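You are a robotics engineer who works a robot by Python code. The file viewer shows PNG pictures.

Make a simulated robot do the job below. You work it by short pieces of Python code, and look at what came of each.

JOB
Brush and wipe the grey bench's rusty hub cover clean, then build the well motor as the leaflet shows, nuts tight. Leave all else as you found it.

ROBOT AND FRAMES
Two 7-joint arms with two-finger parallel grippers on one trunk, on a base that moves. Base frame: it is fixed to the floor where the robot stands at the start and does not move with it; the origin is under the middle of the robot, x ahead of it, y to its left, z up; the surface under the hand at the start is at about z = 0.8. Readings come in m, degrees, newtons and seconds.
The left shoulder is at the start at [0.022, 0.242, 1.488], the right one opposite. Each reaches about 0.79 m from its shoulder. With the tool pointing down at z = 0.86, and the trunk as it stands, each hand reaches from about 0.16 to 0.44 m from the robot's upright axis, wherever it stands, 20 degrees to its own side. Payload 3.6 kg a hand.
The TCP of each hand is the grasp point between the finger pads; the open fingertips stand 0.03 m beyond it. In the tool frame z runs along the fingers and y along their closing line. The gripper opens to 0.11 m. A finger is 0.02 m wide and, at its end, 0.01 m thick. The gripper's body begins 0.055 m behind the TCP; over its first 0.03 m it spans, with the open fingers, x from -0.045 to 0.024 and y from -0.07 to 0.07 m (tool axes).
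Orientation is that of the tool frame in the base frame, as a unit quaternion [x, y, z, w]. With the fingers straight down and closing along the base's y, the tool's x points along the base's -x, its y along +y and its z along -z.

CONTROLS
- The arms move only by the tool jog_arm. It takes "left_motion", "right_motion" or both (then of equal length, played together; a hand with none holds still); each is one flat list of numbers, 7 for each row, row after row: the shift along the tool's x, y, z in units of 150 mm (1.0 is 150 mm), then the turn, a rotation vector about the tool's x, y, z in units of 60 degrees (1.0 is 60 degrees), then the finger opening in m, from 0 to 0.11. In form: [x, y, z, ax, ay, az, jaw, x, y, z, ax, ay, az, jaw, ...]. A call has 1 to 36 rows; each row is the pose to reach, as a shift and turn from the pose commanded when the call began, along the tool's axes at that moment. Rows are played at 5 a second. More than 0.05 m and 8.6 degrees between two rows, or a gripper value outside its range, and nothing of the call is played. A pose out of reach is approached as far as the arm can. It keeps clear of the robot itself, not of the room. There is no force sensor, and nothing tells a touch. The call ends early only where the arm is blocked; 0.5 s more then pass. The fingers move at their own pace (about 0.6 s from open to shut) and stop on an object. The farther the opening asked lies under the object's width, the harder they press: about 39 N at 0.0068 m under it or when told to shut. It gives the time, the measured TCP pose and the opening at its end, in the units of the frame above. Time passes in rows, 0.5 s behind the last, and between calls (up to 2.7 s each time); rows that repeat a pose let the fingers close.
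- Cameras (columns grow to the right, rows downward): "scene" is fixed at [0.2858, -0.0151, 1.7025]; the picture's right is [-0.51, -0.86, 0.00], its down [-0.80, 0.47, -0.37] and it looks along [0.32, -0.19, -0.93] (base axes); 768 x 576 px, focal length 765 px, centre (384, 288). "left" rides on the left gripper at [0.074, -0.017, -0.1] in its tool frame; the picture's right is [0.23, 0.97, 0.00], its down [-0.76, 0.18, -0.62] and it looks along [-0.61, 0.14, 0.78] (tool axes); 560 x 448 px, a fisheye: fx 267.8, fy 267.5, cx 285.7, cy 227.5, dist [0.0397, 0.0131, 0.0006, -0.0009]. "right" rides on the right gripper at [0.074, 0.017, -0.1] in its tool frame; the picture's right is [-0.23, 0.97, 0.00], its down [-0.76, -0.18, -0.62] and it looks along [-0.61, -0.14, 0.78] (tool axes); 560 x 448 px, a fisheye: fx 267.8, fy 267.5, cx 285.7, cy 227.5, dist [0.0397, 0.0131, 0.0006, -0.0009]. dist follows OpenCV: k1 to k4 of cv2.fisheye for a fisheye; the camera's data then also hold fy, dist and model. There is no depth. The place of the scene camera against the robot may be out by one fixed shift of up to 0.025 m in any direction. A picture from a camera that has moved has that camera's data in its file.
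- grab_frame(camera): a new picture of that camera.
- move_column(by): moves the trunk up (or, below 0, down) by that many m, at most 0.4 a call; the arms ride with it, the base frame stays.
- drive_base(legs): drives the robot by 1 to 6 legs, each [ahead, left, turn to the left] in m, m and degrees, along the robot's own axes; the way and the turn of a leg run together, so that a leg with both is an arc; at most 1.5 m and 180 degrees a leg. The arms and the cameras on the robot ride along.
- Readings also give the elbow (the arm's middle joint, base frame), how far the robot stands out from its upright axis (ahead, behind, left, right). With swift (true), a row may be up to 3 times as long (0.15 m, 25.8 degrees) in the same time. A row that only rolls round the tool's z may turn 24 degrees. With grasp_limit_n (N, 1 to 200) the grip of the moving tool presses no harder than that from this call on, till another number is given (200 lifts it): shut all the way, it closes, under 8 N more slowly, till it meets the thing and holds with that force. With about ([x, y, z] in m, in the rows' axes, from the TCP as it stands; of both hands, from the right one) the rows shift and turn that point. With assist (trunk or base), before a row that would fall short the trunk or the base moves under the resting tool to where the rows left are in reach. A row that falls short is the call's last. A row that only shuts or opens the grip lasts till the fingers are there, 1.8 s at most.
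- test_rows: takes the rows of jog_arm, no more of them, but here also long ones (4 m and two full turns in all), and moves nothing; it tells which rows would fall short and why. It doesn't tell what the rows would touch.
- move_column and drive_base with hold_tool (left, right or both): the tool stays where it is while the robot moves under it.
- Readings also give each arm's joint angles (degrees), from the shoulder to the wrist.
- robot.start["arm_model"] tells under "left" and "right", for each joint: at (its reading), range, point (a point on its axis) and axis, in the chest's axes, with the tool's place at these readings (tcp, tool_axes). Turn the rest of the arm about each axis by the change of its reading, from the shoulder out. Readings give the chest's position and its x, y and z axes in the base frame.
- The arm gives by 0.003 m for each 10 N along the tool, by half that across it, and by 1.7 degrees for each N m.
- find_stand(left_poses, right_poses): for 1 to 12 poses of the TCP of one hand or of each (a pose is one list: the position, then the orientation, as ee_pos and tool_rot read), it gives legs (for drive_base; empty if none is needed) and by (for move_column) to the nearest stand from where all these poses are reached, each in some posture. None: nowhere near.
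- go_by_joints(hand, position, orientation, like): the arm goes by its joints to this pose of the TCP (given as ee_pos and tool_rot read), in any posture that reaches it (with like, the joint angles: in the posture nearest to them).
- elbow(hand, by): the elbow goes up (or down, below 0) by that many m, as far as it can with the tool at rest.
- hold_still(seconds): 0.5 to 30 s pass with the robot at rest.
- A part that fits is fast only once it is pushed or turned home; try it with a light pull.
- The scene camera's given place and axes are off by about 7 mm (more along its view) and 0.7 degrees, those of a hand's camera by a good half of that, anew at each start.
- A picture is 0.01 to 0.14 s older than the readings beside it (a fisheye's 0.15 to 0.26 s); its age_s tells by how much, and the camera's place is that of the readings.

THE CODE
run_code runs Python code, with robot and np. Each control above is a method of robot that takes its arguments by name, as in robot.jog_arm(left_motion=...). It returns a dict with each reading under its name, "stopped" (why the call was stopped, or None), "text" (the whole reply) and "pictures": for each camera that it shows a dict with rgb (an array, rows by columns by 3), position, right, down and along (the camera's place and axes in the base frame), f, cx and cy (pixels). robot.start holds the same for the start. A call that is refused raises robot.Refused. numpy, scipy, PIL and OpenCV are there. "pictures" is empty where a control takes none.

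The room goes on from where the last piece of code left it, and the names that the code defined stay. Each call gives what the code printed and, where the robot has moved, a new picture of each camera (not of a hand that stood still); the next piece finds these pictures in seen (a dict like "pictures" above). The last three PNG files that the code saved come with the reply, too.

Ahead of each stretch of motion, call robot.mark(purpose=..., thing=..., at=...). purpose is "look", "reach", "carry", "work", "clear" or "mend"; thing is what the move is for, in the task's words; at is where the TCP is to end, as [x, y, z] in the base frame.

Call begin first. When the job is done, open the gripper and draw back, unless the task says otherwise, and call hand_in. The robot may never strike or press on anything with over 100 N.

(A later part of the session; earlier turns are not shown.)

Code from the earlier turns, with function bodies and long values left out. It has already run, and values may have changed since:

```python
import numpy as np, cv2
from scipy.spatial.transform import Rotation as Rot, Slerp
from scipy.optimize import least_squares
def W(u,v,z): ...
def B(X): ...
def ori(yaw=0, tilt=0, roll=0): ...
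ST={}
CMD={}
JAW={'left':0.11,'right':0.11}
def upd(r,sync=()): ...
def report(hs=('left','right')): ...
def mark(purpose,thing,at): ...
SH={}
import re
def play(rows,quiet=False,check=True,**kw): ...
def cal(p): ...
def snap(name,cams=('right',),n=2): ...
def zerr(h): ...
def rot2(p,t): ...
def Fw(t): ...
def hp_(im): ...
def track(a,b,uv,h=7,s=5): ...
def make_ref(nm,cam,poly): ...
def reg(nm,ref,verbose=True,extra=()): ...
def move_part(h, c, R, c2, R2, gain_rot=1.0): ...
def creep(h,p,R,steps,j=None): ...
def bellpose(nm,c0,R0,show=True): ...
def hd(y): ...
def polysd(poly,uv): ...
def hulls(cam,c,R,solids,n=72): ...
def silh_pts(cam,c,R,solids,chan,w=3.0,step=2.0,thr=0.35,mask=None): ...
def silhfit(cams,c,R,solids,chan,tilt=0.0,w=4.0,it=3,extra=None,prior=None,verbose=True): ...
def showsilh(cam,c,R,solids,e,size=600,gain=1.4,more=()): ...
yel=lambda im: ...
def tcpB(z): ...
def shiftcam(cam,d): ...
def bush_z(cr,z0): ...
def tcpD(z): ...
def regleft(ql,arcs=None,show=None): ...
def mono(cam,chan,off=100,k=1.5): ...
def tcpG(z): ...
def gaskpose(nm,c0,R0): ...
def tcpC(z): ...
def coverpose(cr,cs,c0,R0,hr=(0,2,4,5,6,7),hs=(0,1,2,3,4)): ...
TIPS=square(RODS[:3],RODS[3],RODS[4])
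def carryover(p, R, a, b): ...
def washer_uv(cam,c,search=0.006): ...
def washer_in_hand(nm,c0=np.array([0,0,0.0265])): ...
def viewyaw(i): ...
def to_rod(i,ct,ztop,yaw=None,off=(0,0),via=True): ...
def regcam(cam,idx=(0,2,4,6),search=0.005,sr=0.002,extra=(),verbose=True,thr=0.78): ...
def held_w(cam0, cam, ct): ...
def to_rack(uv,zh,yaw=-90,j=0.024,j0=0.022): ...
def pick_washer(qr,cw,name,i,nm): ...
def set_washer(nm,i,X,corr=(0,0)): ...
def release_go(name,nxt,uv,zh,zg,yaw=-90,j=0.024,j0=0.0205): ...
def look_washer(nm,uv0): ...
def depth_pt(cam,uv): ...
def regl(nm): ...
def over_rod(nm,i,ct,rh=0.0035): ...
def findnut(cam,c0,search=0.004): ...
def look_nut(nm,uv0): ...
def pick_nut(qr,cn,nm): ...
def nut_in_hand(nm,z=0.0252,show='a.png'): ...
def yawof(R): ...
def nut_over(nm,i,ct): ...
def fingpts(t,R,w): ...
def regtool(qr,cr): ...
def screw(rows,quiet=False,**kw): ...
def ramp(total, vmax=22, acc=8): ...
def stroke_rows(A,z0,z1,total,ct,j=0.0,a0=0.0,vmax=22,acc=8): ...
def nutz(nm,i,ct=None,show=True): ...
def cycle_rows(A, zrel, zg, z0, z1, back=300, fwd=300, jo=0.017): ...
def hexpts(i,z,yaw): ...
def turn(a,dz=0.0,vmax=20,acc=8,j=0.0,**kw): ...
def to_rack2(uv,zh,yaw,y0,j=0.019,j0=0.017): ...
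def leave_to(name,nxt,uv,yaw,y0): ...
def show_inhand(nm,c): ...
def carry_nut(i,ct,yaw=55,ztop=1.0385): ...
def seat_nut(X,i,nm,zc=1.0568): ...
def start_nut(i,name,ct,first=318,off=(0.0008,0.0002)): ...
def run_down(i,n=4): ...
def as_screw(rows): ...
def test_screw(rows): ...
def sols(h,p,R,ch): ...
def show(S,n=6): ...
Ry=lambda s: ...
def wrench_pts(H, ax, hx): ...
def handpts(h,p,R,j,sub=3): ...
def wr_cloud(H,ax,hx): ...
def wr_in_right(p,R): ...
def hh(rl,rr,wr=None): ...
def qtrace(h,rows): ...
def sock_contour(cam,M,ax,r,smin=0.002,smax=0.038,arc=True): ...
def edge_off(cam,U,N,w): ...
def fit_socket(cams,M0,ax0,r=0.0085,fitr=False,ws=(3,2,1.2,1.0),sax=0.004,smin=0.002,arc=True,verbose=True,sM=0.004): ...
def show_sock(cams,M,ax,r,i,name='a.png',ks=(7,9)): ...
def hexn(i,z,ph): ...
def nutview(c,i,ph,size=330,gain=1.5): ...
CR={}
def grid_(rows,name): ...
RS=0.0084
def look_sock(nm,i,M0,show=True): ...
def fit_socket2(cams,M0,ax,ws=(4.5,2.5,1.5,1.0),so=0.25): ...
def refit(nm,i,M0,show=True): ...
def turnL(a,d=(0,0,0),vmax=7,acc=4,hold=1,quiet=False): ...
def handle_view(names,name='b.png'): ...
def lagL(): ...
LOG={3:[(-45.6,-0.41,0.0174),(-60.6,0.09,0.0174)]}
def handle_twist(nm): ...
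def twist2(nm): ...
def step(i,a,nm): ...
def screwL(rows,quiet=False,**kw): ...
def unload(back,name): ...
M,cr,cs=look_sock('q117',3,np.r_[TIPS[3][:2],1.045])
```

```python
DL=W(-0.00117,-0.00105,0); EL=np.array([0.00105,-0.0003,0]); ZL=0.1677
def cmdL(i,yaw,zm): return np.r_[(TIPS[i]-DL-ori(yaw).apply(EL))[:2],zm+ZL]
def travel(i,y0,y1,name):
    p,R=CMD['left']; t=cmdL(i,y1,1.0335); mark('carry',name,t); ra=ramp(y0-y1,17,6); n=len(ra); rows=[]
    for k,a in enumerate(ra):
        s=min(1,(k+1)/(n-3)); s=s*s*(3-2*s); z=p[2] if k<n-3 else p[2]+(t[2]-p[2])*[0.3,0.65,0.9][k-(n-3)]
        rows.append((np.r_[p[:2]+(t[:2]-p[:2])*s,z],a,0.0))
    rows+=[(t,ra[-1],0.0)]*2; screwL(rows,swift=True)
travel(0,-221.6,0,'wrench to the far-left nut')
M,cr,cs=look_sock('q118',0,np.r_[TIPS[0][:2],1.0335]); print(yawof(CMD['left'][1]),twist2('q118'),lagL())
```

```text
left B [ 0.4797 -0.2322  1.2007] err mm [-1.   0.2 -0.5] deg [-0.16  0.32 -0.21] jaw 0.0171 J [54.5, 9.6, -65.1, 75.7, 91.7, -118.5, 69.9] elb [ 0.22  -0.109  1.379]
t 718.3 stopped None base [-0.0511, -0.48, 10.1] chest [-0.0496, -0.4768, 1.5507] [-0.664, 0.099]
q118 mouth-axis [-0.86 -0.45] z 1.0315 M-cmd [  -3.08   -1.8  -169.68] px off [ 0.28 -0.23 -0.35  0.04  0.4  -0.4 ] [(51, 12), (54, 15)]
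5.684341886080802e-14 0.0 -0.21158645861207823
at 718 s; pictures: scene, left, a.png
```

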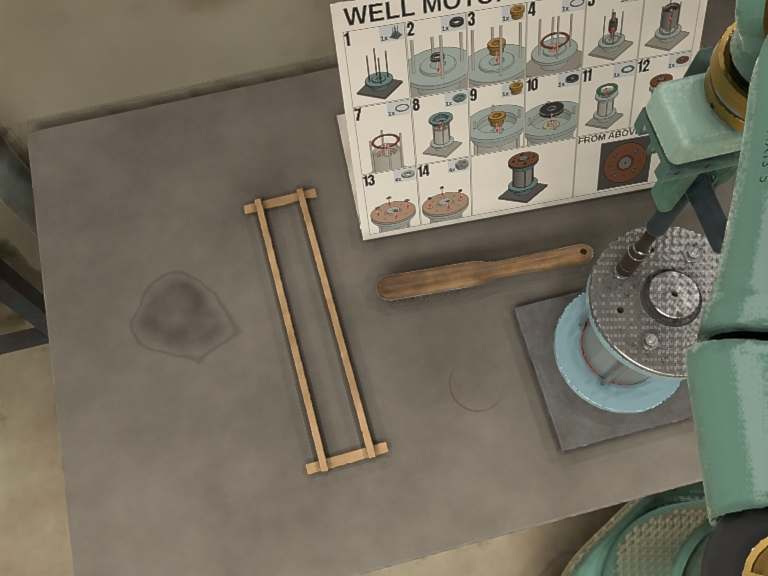

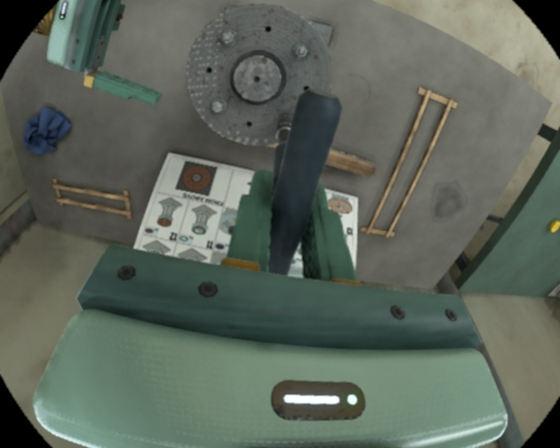

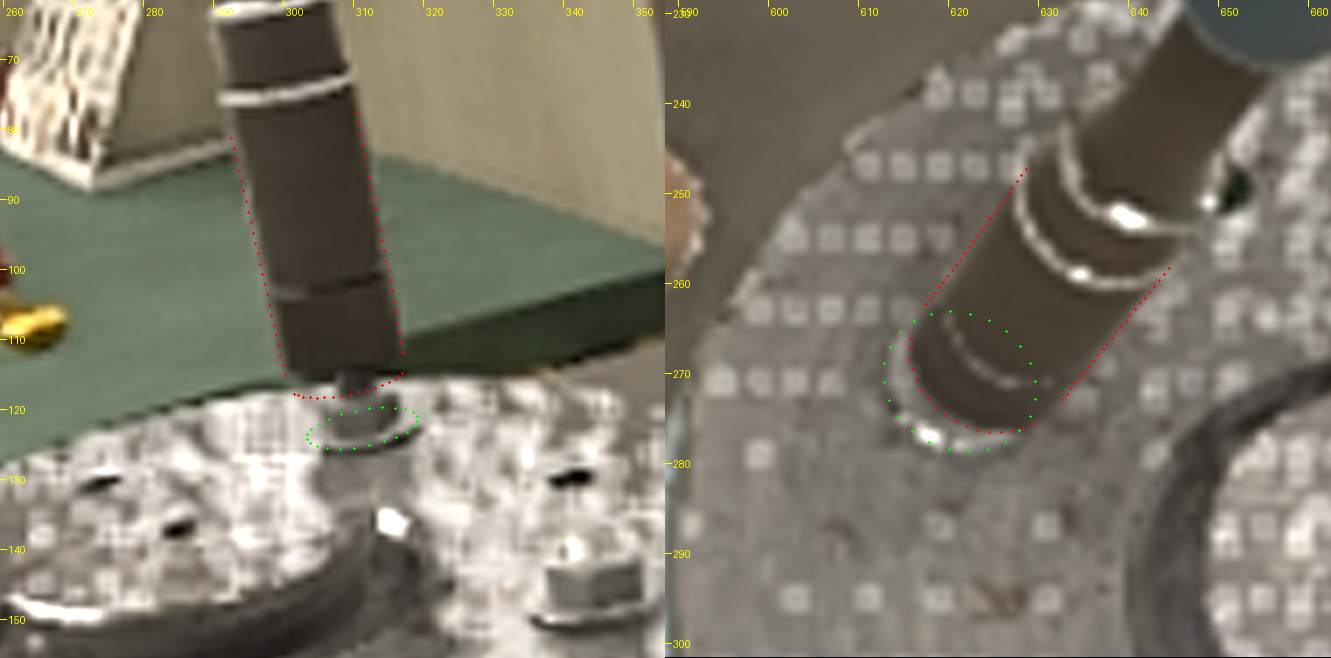

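```python
def fit_socket3(cams,M0,ax,ws=(3.0,2,1.3,1.0),so=0.25,sz=0.0005,arcw=(1.2,9)):
    nc=len(cams); x=np.zeros(3+3*nc)
    def model(x,k): U,N=sock_contour(cams[k],M0+x[:3],ax,RS); return U+x[3+3*k:5+3*k]+N*x[5+3*k],N
    for w in ws:
        obs=[]
        for k,c in enumerate(cams):
            U,N=model(x,k); o,ok=edge_off(c,U,N,w); o2,ok2=edge_off(c,U[-17:],N[-17:],min(w,arcw[k])); o[-17:]=o2; ok[-17:]=ok2; obs.append((U+o[:,None]*N,N,ok))
        f=lambda x: np.r_[np.concatenate([np.arcsinh(((model(x,k)[0]-E)*N).sum(1)[ok]/0.3) for k,(E,N,ok) in enumerate(obs)]),x[:2]/0.005,x[2]/sz,x[3:]/so]
        s=least_squares(f,x,x_scale=[1e-3]*3+[1]*(3*nc)); x=s.x
    return M0+x[:3],x[3:],[(int((np.abs(((model(x,k)[0]-E)*N).sum(1))<0.6)[ok].sum()),int(((np.abs(((model(x,k)[0]-E)*N).sum(1))<0.6)&ok)[-17:].sum())) for k,(E,N,ok) in enumerate(obs)]
def refit3(nm,i,M0,show=True,**kw):
    cr=regcam(cal(nm+'_r')); cs=regcam(cal(nm+'_s')); a=SH[nm+'_l']['cmd'][1].apply([0,0,-1.0])
    M,o,n=fit_socket3([cr,cs],M0,a,**kw)
    print(nm,'mouth-axis',(B(M-TIPS[i])*1000)[:2].round(2),'z',round(M[2],4),'M-cmd',(B(M-SH[nm+'_l']['cmd'][0])*1000).round(2),'px off',o.round(2),n)
    if show: show_sock([cr,cs],M,a,RS,i,ks=(11,11))
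    return M,cr,cs
M,cr,cs=refit3('q118',0,np.r_[TIPS[0][:2],1.0338],sz=0.0002)
```

```text
regcam [0, 2, 4, 6] shift [0.67 0.29 1.42] [ 0.05  0.02 -0.08] res [-0.08  0.06  0.37 -0.1  -0.09  0.    0.02  0.  ]
regcam [2] shift [ 0.01  0.17 -0.07] [ 0.01 -0.    0.  ] res [-0.  0.]
q118 mouth-axis [-1.05 -0.11] z 1.0332 M-cmd [  -3.27   -1.46 -167.95] px off [ 0.69  0.36 -0.32 -0.16  0.73 -0.38] [(48, 6), (53, 13)]
at 718 s; pictures: a.png
```

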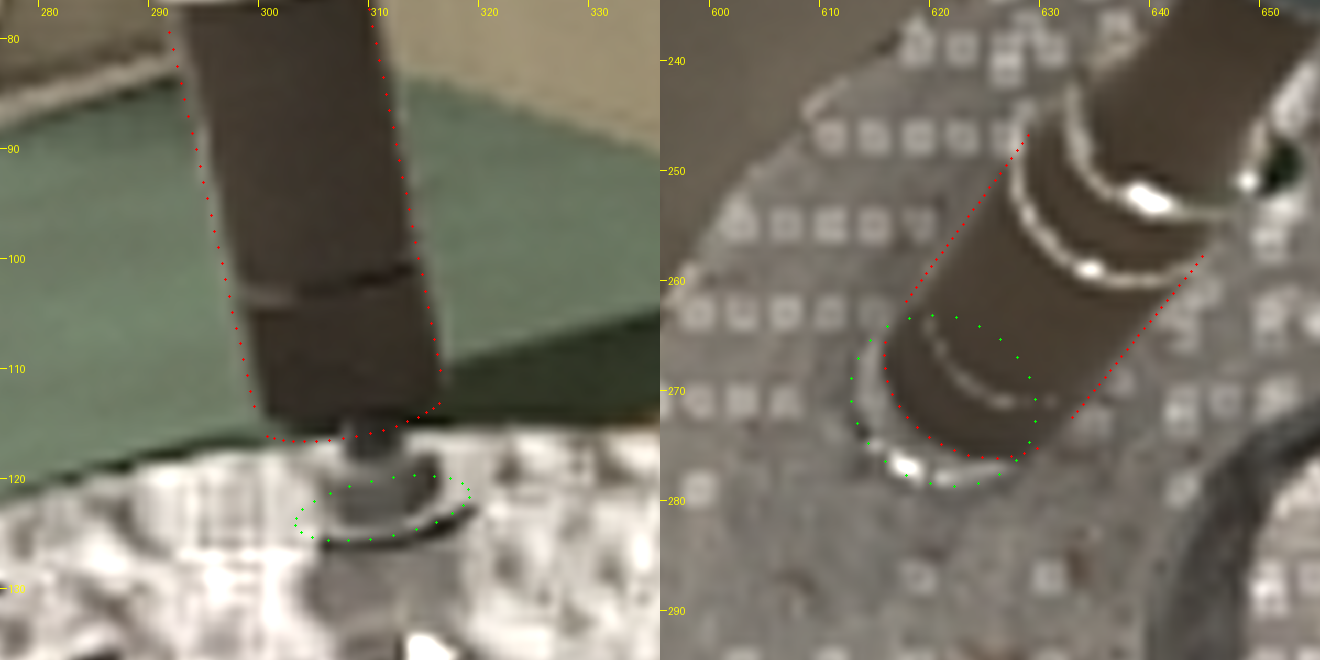

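```python
CS0=regcam(cal('q106_s'))
def scene_cam(nm): c=dict(CS0); c['rgb']=SH[nm+'_s']['rgb']; return c
def refit3(nm,i,M0,show=True,**kw):
    cr=regcam(cal(nm+'_r'),verbose=False); cs=scene_cam(nm); a=SH[nm+'_l']['cmd'][1].apply([0,0,-1.0])
    M,o,n=fit_socket3([cr,cs],M0,a,**kw)
    print(nm,'mouth-axis',(B(M-TIPS[i])*1000)[:2].round(2),'z',round(M[2],4),'M-cmd',(B(M-SH[nm+'_l']['cmd'][0])*1000).round(2),'px off',o.round(2),n)
    if show: show_sock([cr,cs],M,a,RS,i,ks=(11,11))
    return M,cr,cs
def look3(nm,i,M0,**kw):
    snap(nm,('right','scene','left'),n=3); return refit3(nm,i,M0,**kw)
M,cr,cs=refit3('q118',0,np.r_[TIPS[0][:2],1.0342],sz=0.0002)
```

```text
regcam [0, 2, 4, 6] shift [-0.21  0.49  1.19] [-0.    0.02  0.06] res [ 0.03  0.06 -0.12 -0.05  0.17  0.07 -0.06 -0.08]
q118 mouth-axis [-0.99 -0.18] z 1.0336 M-cmd [  -3.21   -1.53 -167.6 ] px off [ 0.64  0.47 -0.31 -0.18  0.66 -0.37] [(45, 4), (55, 15)]
at 718 s; pictures: a.png
```

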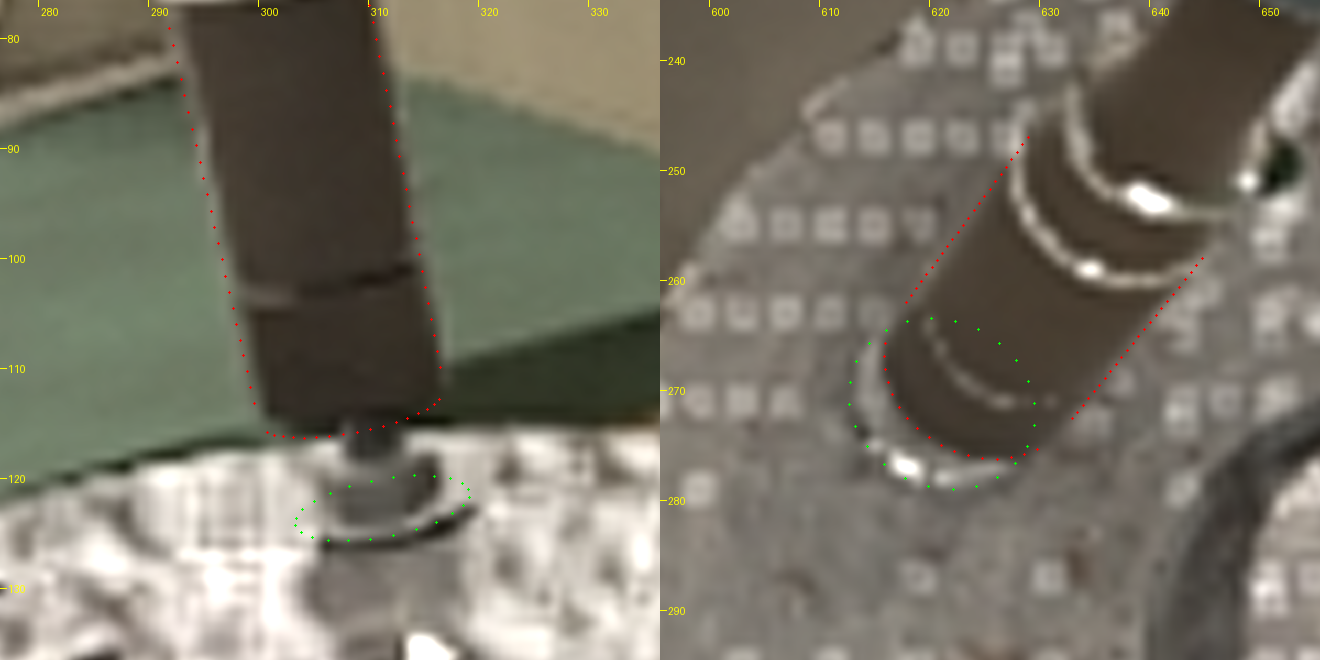

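```python
def drop(i,M,name,g=0.85,zt=1.0245):
    p,R=CMD['left']; d=np.r_[(TIPS[i]-M)[:2]*g,zt+ZL-p[2]]; mark('work',name,p+d)
    play({'left':[(p+d*[a,a,b],R,0.0) for a,b in ((0.8,0.12),(1,0.35),(1,0.65),(1,0.9),(1,1))]})
drop(0,M,'far-left nut with the wrench')
M,cr,cs=look3('q119',0,np.r_[TIPS[0][:2],1.0262],sz=0.003,arcw=(3,3))
```

```text
left B [ 0.4789 -0.2319  1.1966] err mm [-2.6  0.3  4.4] deg [-0.03  0.23 -0.21] jaw 0.0171 J [54.2, 9.3, -65.0, 74.7, 90.7, -117.6, 68.7] elb [ 0.218 -0.11   1.378]
t 719.6 stopped None base [-0.0511, -0.48, 10.1] chest [-0.0484, -0.4759, 1.5511] [-0.664, 0.099]
q119 mouth-axis [ 0.   -0.55] z 1.0254 M-cmd [  -3.06   -2.04 -166.78] px off [-0.39  0.23 -0.35 -0.03 -0.42 -0.31] [(52, 11), (59, 16)]
at 720 s; pictures: scene, left, a.png
```

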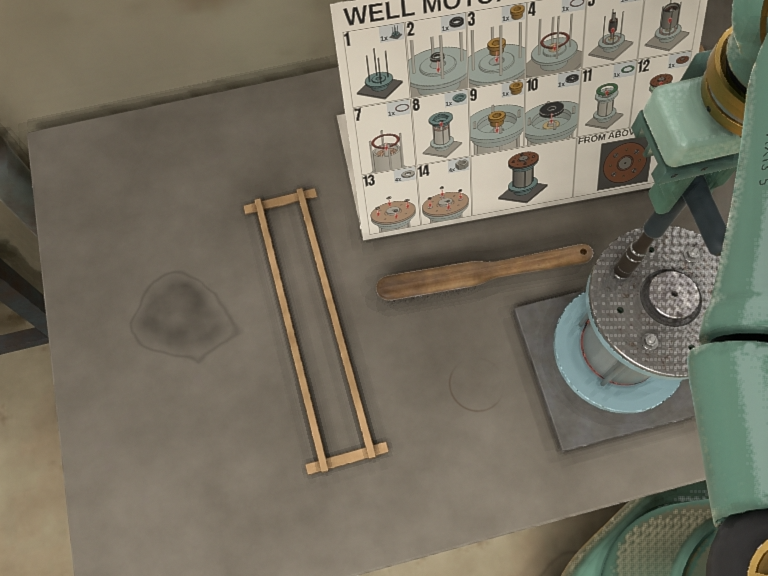

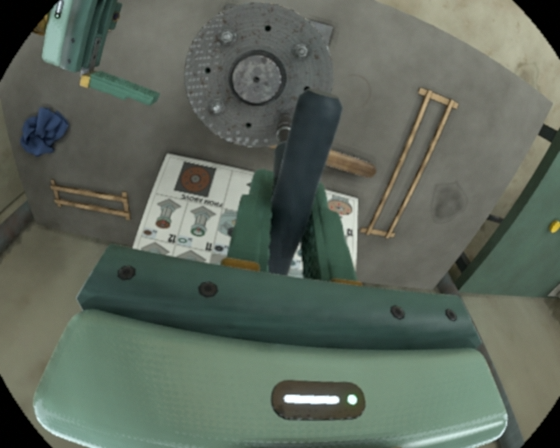

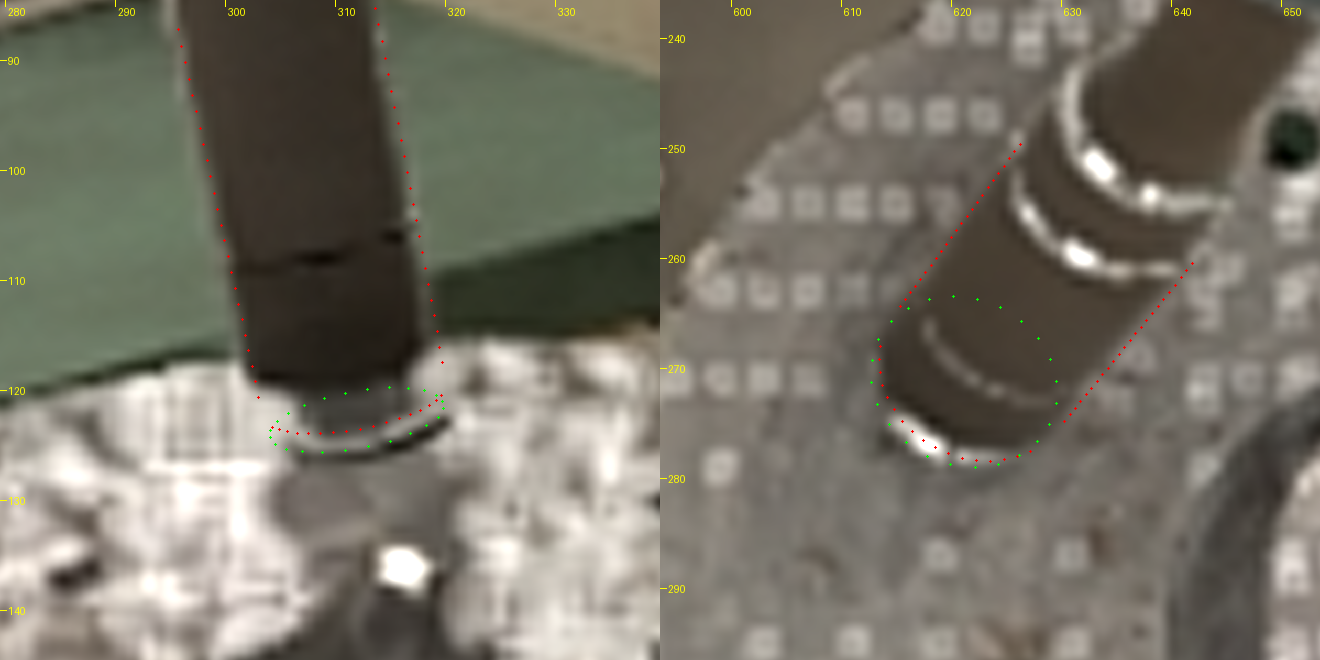

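```python
M,cr,cs=refit3('q119',0,np.r_[TIPS[0][:2],1.0295],sz=0.001,arcw=(1.5,2))
Is=[nutview(CR['q104_r'],0,0,gain=1.1),nutview(scene_cam('q104'),0,0,gain=1.1),nutview(scene_cam('q117'),0,0,gain=1.1),nutview(regcam(cal('q117_r'),verbose=False),0,0,gain=1.1),nutview(CR['q97_r'],0,0,gain=1.2)]
grid_([Is],'b.png')
```

```text
q119 mouth-axis [-0.26  0.44] z 1.0285 M-cmd [  -3.32   -1.06 -163.7 ] px off [ 0.12 -0.07 -0.32 -0.    0.19 -0.32] [(57, 16), (59, 15)]
at 720 s; pictures: a.png, b.png
```

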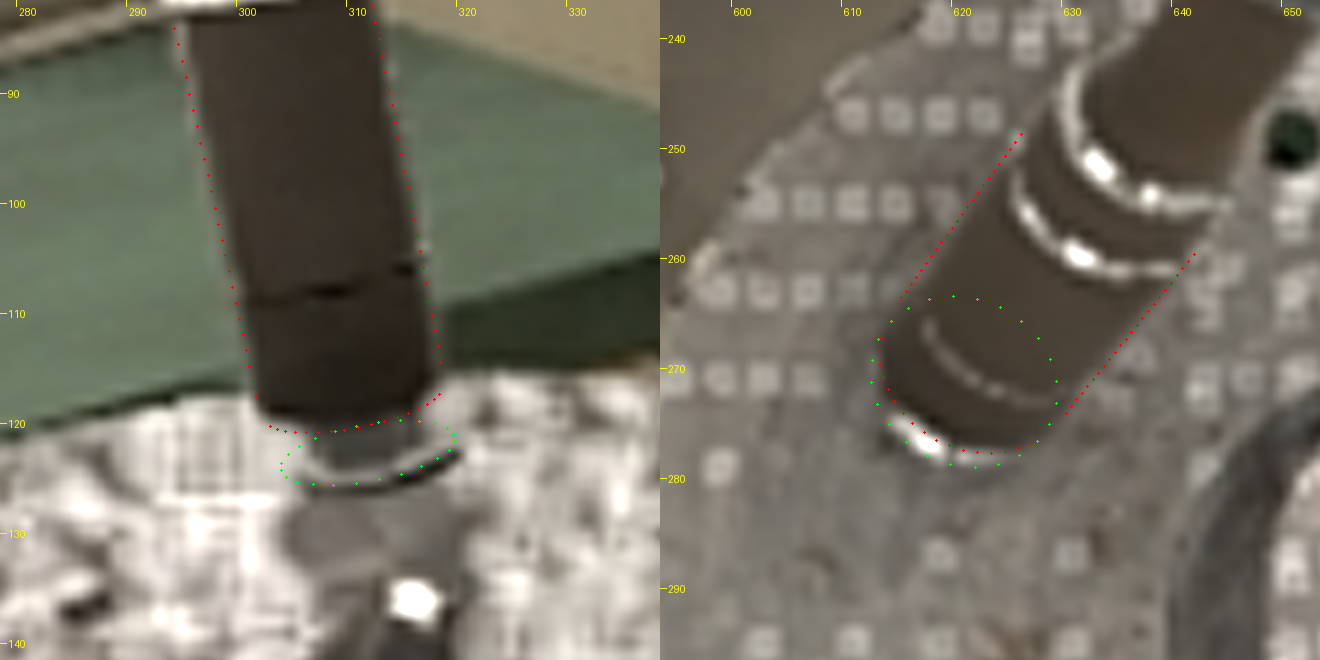

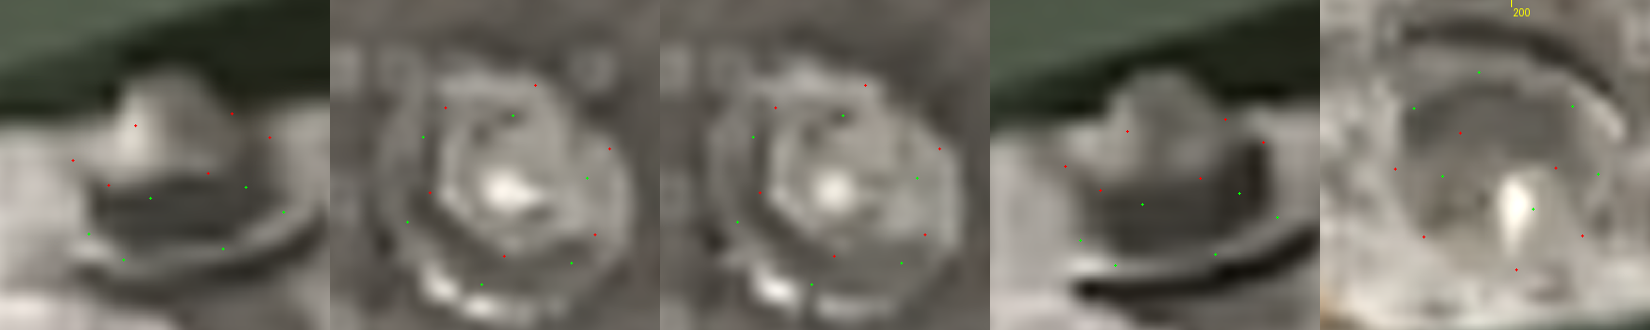

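```python
p,R=CMD['left']; d=W(0.0003,-0.0005,0.001)
rows=[(p+d*s,a,0.0) for s,a in ((0.6,-3),(1,-7),(1,-10),(1,-7),(1,-3),(1,1),(1,5),(1,9),(1,11))]
screwL(rows); print(lagL(),zerr('left'))
M,cr,cs=look3('q120',0,np.r_[TIPS[0][:2],CMD['left'][0][2]+zerr('left')/1000-ZL-0.0003],sz=0.001,arcw=(2,2))
```

```text
left B [ 0.4807 -0.2326  1.1935] err mm [-1.1  0.1  0.3] deg [-0.12  0.22  0.65] jaw 0.0171 J [54.1, 9.2, -65.3, 74.3, 90.4, -116.8, 58.2] elb [ 0.213 -0.111  1.378]
t 721.7 stopped None base [-0.0512, -0.48, 10.1] chest [-0.048, -0.4758, 1.551] [-0.664, 0.099]
0.6501457026332143 0.300000000000189
q120 mouth-axis [ 0.17 -0.23] z 1.025 M-cmd [  -3.19   -1.23 -168.2 ] px off [ 0.03 -0.03 -0.31  0.01  0.09 -0.26] [(57, 17), (57, 17)]
at 722 s; pictures: scene, left, a.png
```

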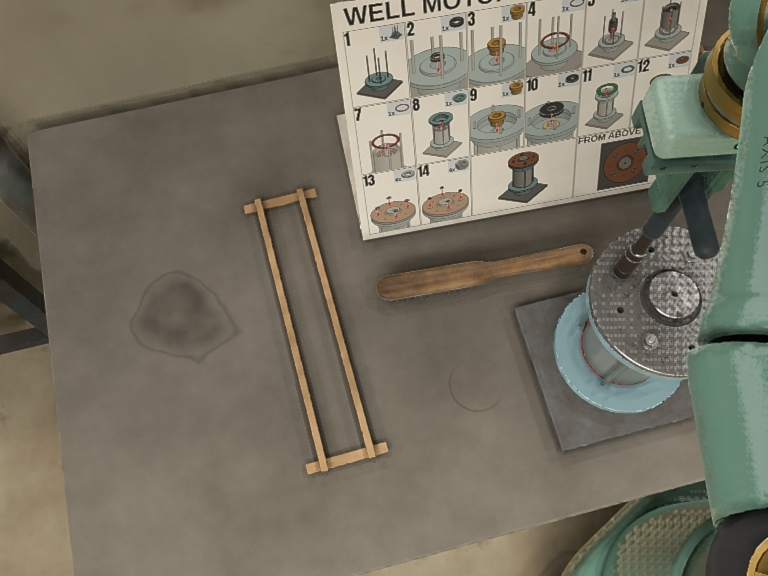

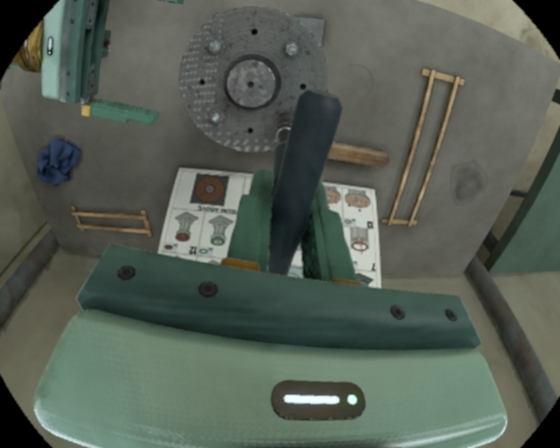

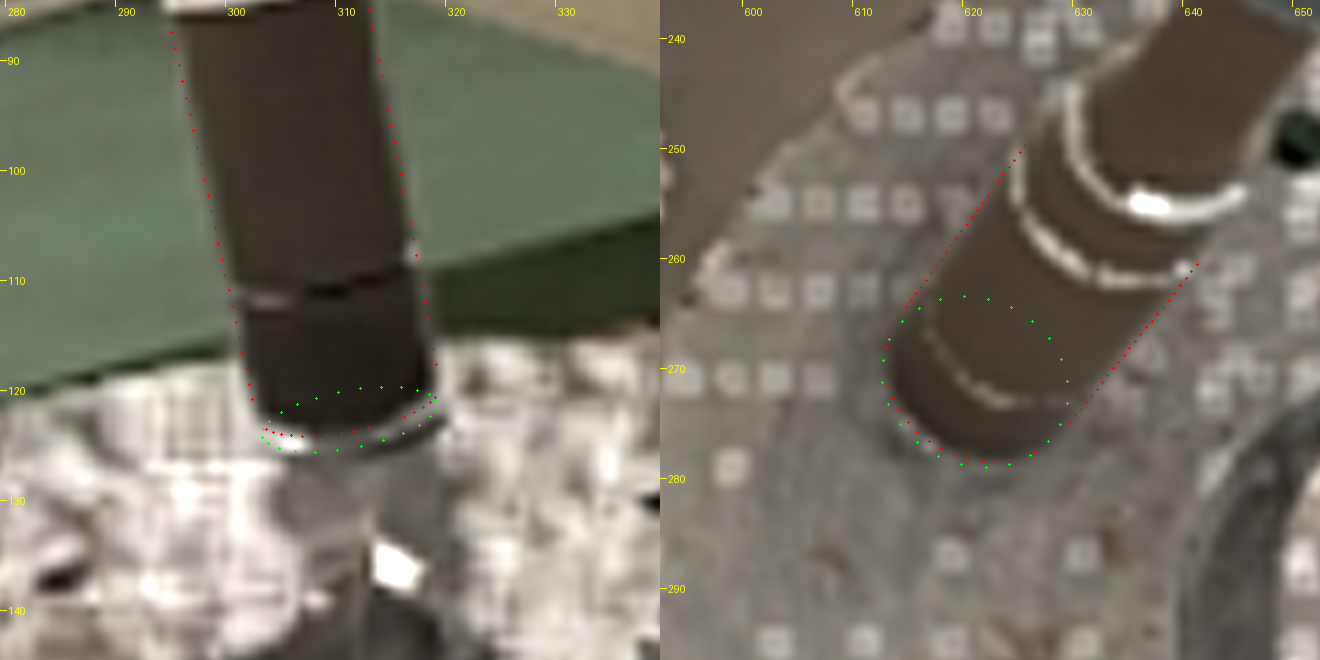

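```python
def tighten(i,a,nm,dz=0.0,vmax=11):
    p,R=CMD['left']; rows=[]
    for k,x in enumerate(ramp(a,vmax,4)):
        Ra=R*Rot.from_rotvec([0,0,np.radians(x)]); rows.append((p+R.apply(EL)-Ra.apply(EL)+[0,0,dz*min(1,(k+1)/2)],x,0.0))
    screwL(rows,swift=True); snap(nm,('left',),n=2); tw=twist2(nm); y=yawof(CMD['left'][1]); LOG.setdefault(i,[]).append((round(y,1),round(lagL(),2),ST['left_gripper_width'],tw))
    print('yaw',round(y,1),'lag',round(lagL(),2),'twist',tw,'wrench yaw',round(y+lagL()-tw,1),'jaw',ST['left_gripper_width']); return tw
tw=tighten(0,165,'q121',dz=-0.0023)
M,cr,cs=look3('q121',0,np.r_[TIPS[0][:2],1.0242],sz=0.001,arcw=(2,2))
```

```text
left B [ 0.4794 -0.2333  1.1934] err mm [-0.3 -0.1  2.5] deg [-0.15  0.21  2.82] jaw 0.0277 J [54.2, 9.5, -65.7, 74.8, 90.4, -116.5, -104.4] elb [ 0.217 -0.108  1.376]
t 725.4 stopped None base [-0.0511, -0.48, 10.1] chest [-0.0484, -0.4756, 1.5508] [-0.664, 0.099]
yaw -176.0 lag 2.82 twist -25.75 wrench yaw -147.4 jaw 0.0277
q121 mouth-axis [-0.02 -0.11] z 1.0249 M-cmd [  -1.27   -0.65 -165.99] px off [ 0.01 -0.08 -0.33  0.03  0.04 -0.34] [(60, 17), (59, 17)]
at 725 s; pictures: scene, left, a.png
```

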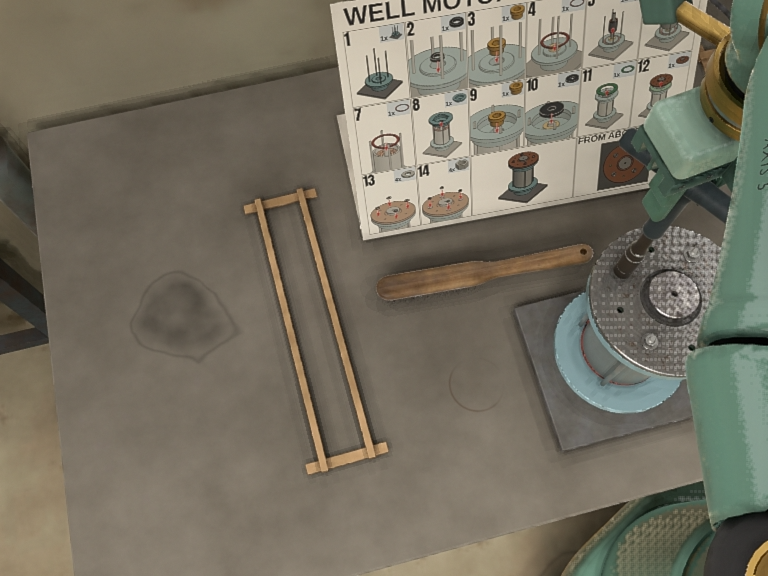

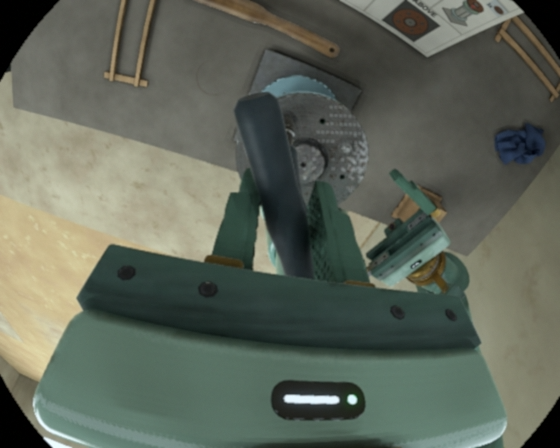

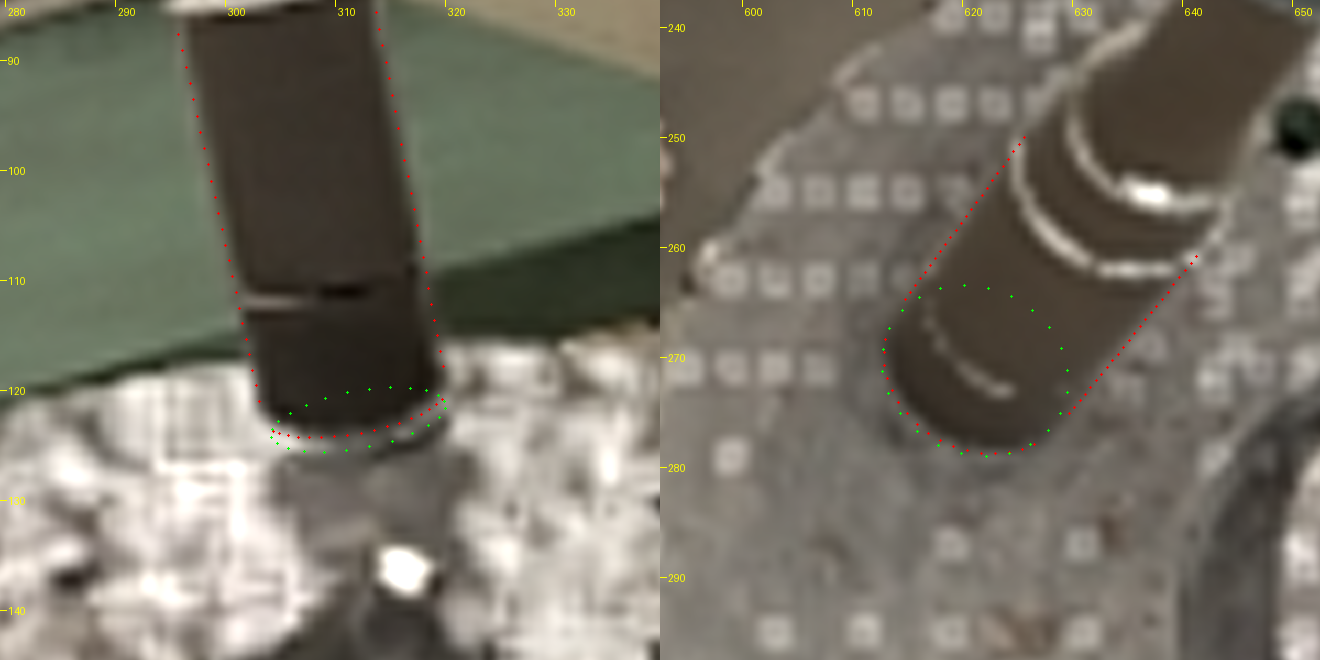

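```python
tw=tighten(0,24,'q122',vmax=8)
```

```text
left B [ 0.4792 -0.2331  1.1933] err mm [-0.4 -0.4  2.4] deg [-0.   -0.11  3.23] jaw 0.0299 J [54.2, 9.7, -65.9, 75.2, 90.3, -116.3, -128.0] elb [ 0.214 -0.111  1.377]
t 726.5 stopped None base [-0.0511, -0.48, 10.1] chest [-0.0481, -0.476, 1.5508] [-0.664, 0.099]
yaw 160.0 lag 3.23 twist -29.5 wrench yaw 192.7 jaw 0.0299
at 726 s; pictures: scene, left
```

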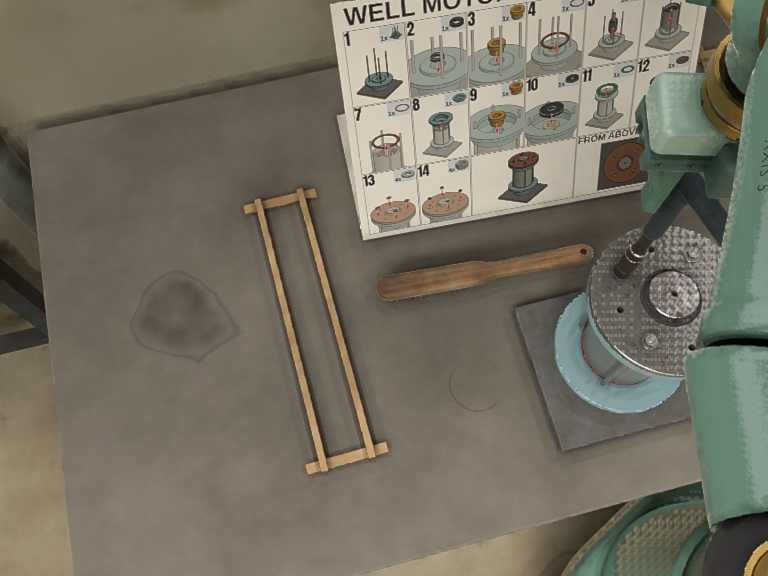

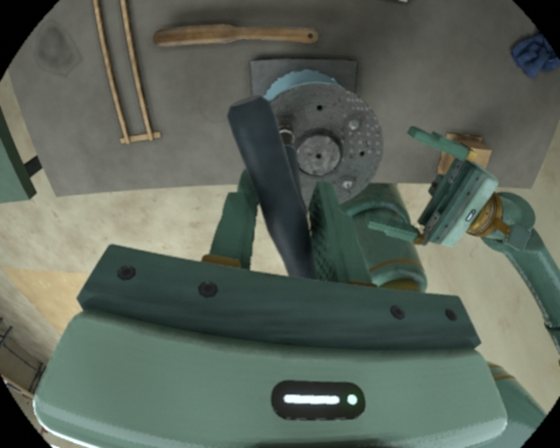

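```python
unload(36,'far-left nut with the wrench')
M,cr,cs=look3('q123',0,np.r_[TIPS[0][:2],CMD['left'][0][2]-ZL],sz=0.001,arcw=(2,2)); print('twist',twist2('q123'),'lag',lagL(),yawof(CMD['left'][1])); handle_view(['q117','q123'])
```

```text
left B [ 0.4783 -0.2327  1.2143] err mm [-1.4  0.   1.4] deg [-0.08 -0.14 -0.69] jaw 0.0176 J [55.5, 10.3, -65.0, 77.8, 93.9, -120.5, -92.1] elb [ 0.219 -0.103  1.387]
t 728.8 stopped None base [-0.0511, -0.48, 10.1] chest [-0.0497, -0.476, 1.5504] [-0.664, 0.099]
q123 mouth-axis [-0.3  -1.22] z 1.0449 M-cmd [  -1.49   -2.2  -167.96] px off [-0.39  0.26 -0.32  0.01 -0.44 -0.04] [(65, 17), (58, 17)]
twist 0.25 lag -0.6875406453971245 -163.99999999999991
at 729 s; pictures: scene, left, a.png, b.png
```

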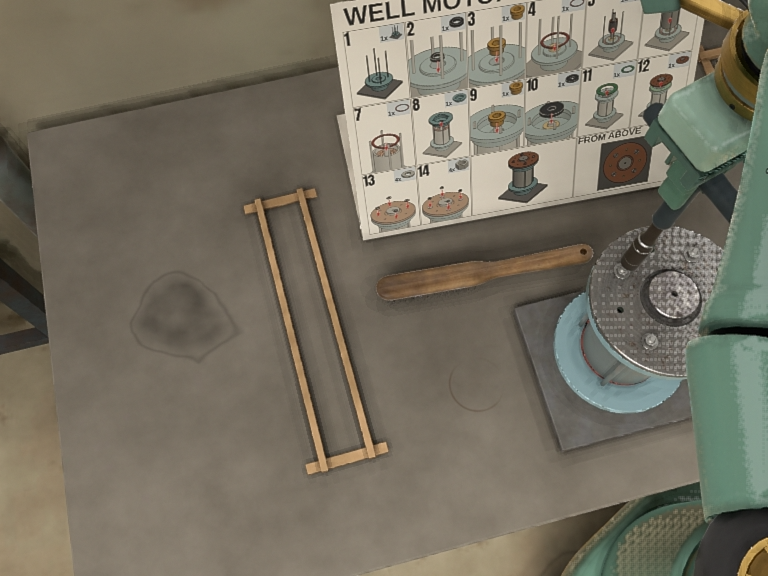

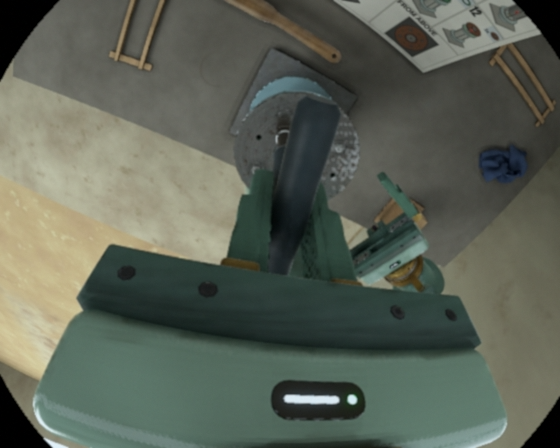

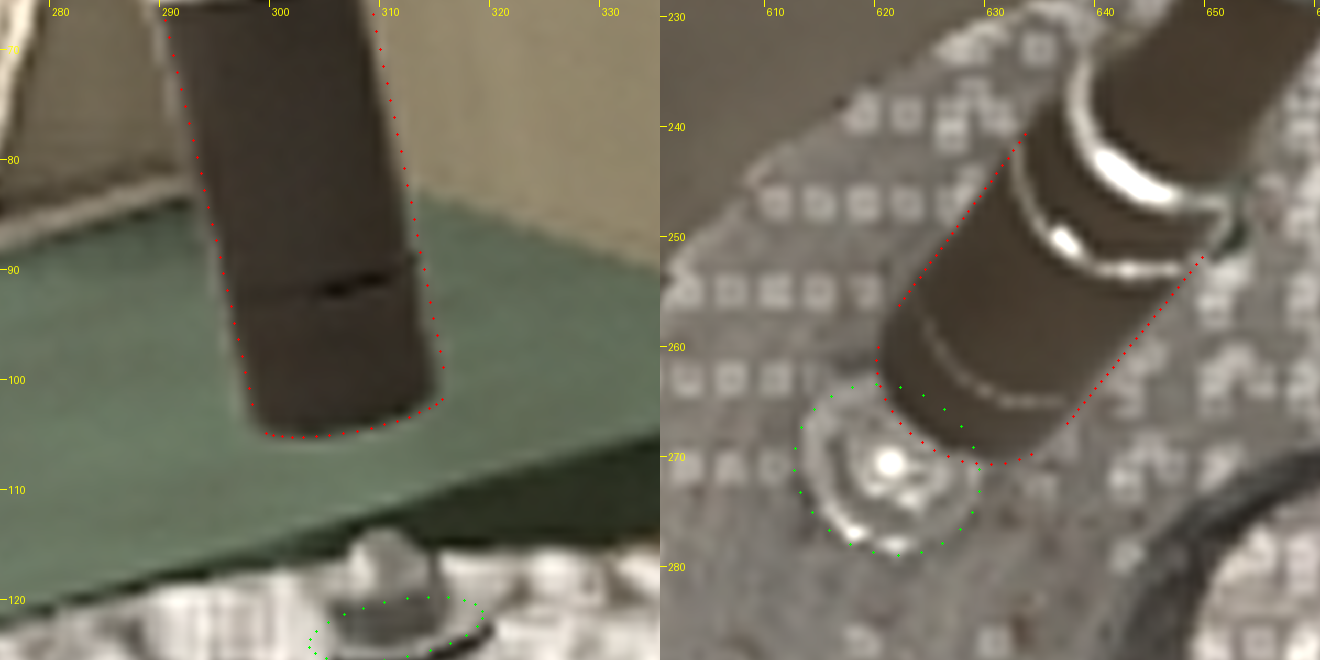

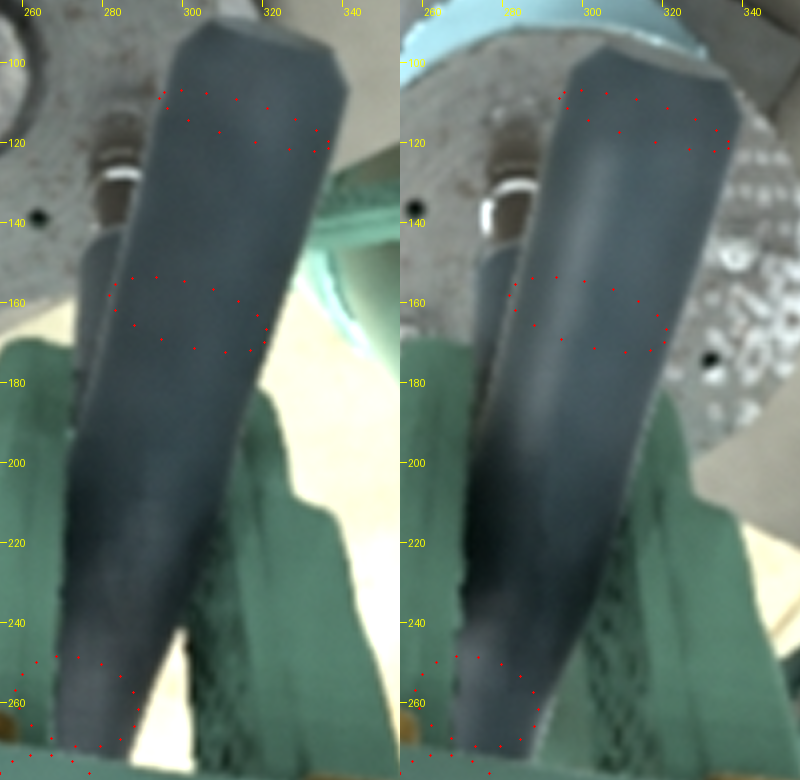

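```python
EL=np.array([-0.0005,-0.0004,0]); DL=W(-0.0013,-0.0015,0)
travel(1,-164,36,'wrench to the far-right nut')
M,cr,cs=look3('q124',1,np.r_[TIPS[1][:2],1.0335],sz=0.001,arcw=(2,2))
```

```text
left B [ 0.4784 -0.3045  1.2017] err mm [-0.9 -0.5  0.5] deg [-0.05  0.36 -0.19] jaw 0.0176 J [58.6, 3.4, -75.0, 74.9, 94.0, -113.8, 113.8] elb [ 0.243 -0.134  1.391]
t 732.1 stopped None base [-0.0511, -0.48, 10.1] chest [-0.0485, -0.4766, 1.5523] [-0.664, 0.099]
q124 mouth-axis [-0.02 -0.63] z 1.0319 M-cmd [  -0.68   -2.16 -169.31] px off [-0.26  0.22 -0.18 -0.01 -0.35 -0.09] [(44, 11), (59, 16)]
at 732 s; pictures: scene, left, a.png
```

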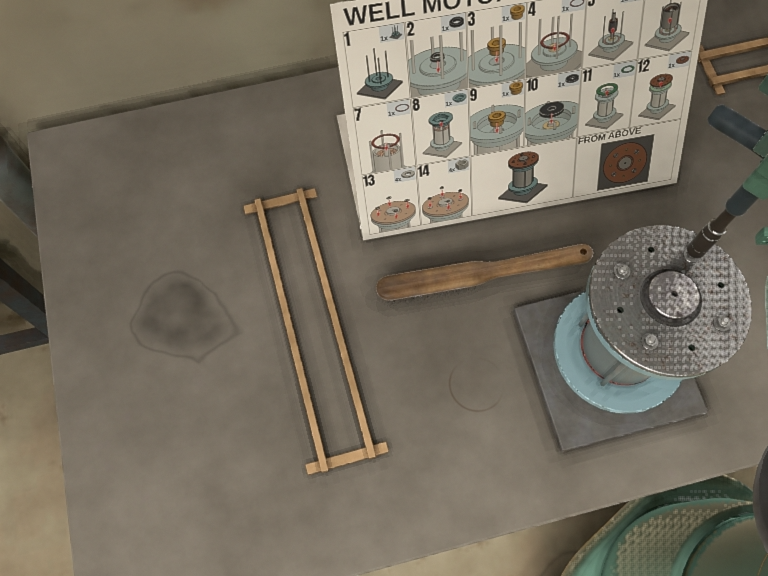

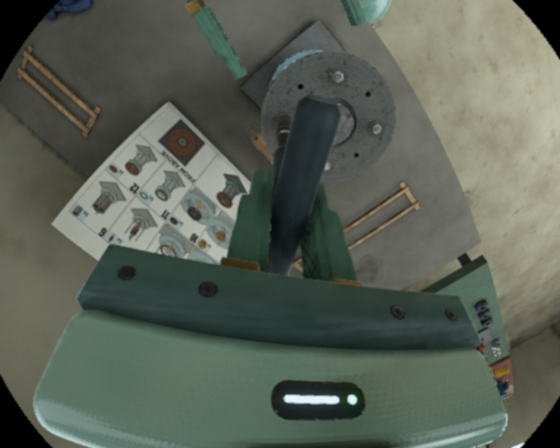

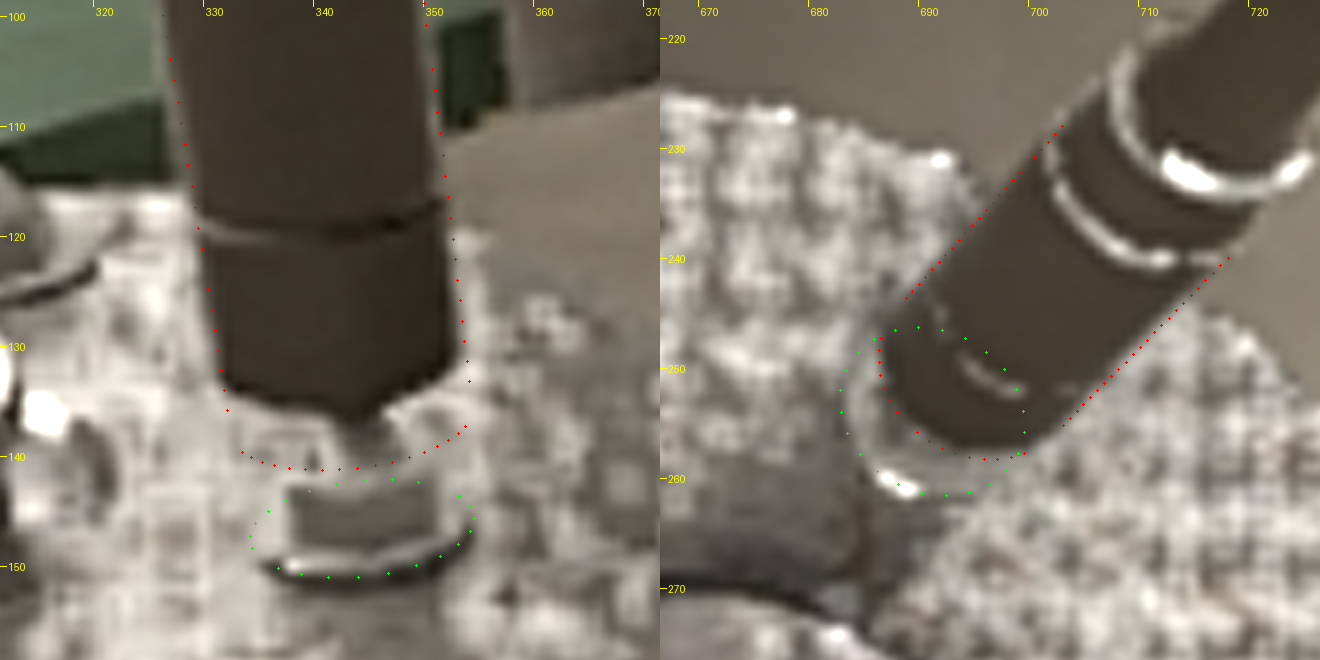

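```python
M,cr,cs=refit3('q124',1,np.r_[TIPS[1][:2],1.0355],sz=0.002,arcw=(2.5,2.5))
```

```text
q124 mouth-axis [0.04 0.64] z 1.0353 M-cmd [  -0.62   -0.89 -165.94] px off [ 0.36 -0.3  -0.18  0.01  0.65 -0.08] [(47, 15), (60, 16)]
at 732 s; pictures: a.png
```

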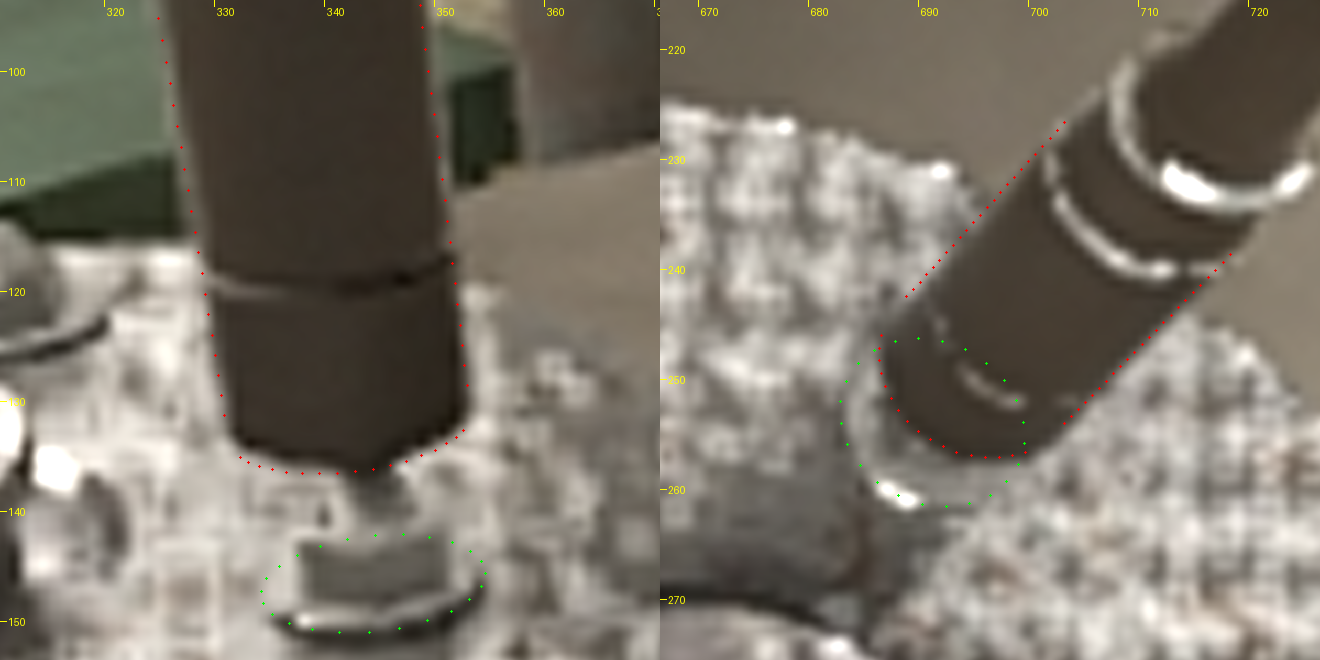

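```python
def drop2(i,off,name,zt=1.0258,angs=(3,6,9,12,15,18)):
    p,R=CMD['left']; d=np.r_[-np.asarray(off)[:2],zt+ZL-p[2]]; mark('work',name,p+d-[0,0,0.002])
    screwL([(p+d*[a,a,b],0,0.0) for a,b in ((0.8,0.25),(1,0.6),(1,0.9))]+[(p+d,a,0.0) for a in angs]); print('lag',lagL(),'zerr',zerr('left'))
drop2(1,W(0,0.0003,0),'far-right nut with the wrench')
M,cr,cs=look3('q125',1,np.r_[TIPS[1][:2],CMD['left'][0][2]+zerr('left')/1000-ZL-0.0003],sz=0.0015,arcw=(2.5,2.5))
```

```text
left B [ 0.4772 -0.3037  1.1957] err mm [-2.1  0.6  2.2] deg [ 0.01  0.36 -0.17] jaw 0.0176 J [57.9, 3.2, -75.0, 74.2, 92.9, -113.1, 95.0] elb [ 0.242 -0.138  1.392]
t 734.2 stopped None base [-0.0511, -0.48, 10.1] chest [-0.0487, -0.4763, 1.5516] [-0.664, 0.099]
lag -0.16669093173655156 zerr 2.1999999999999797
q125 mouth-axis [-0.5   0.62] z 1.0287 M-cmd [  -1.16   -0.6  -164.8 ] px off [ 0.13 -0.14 -0.12  0.02  0.27 -0.04] [(53, 16), (52, 14)]
at 734 s; pictures: scene, left, a.png
```

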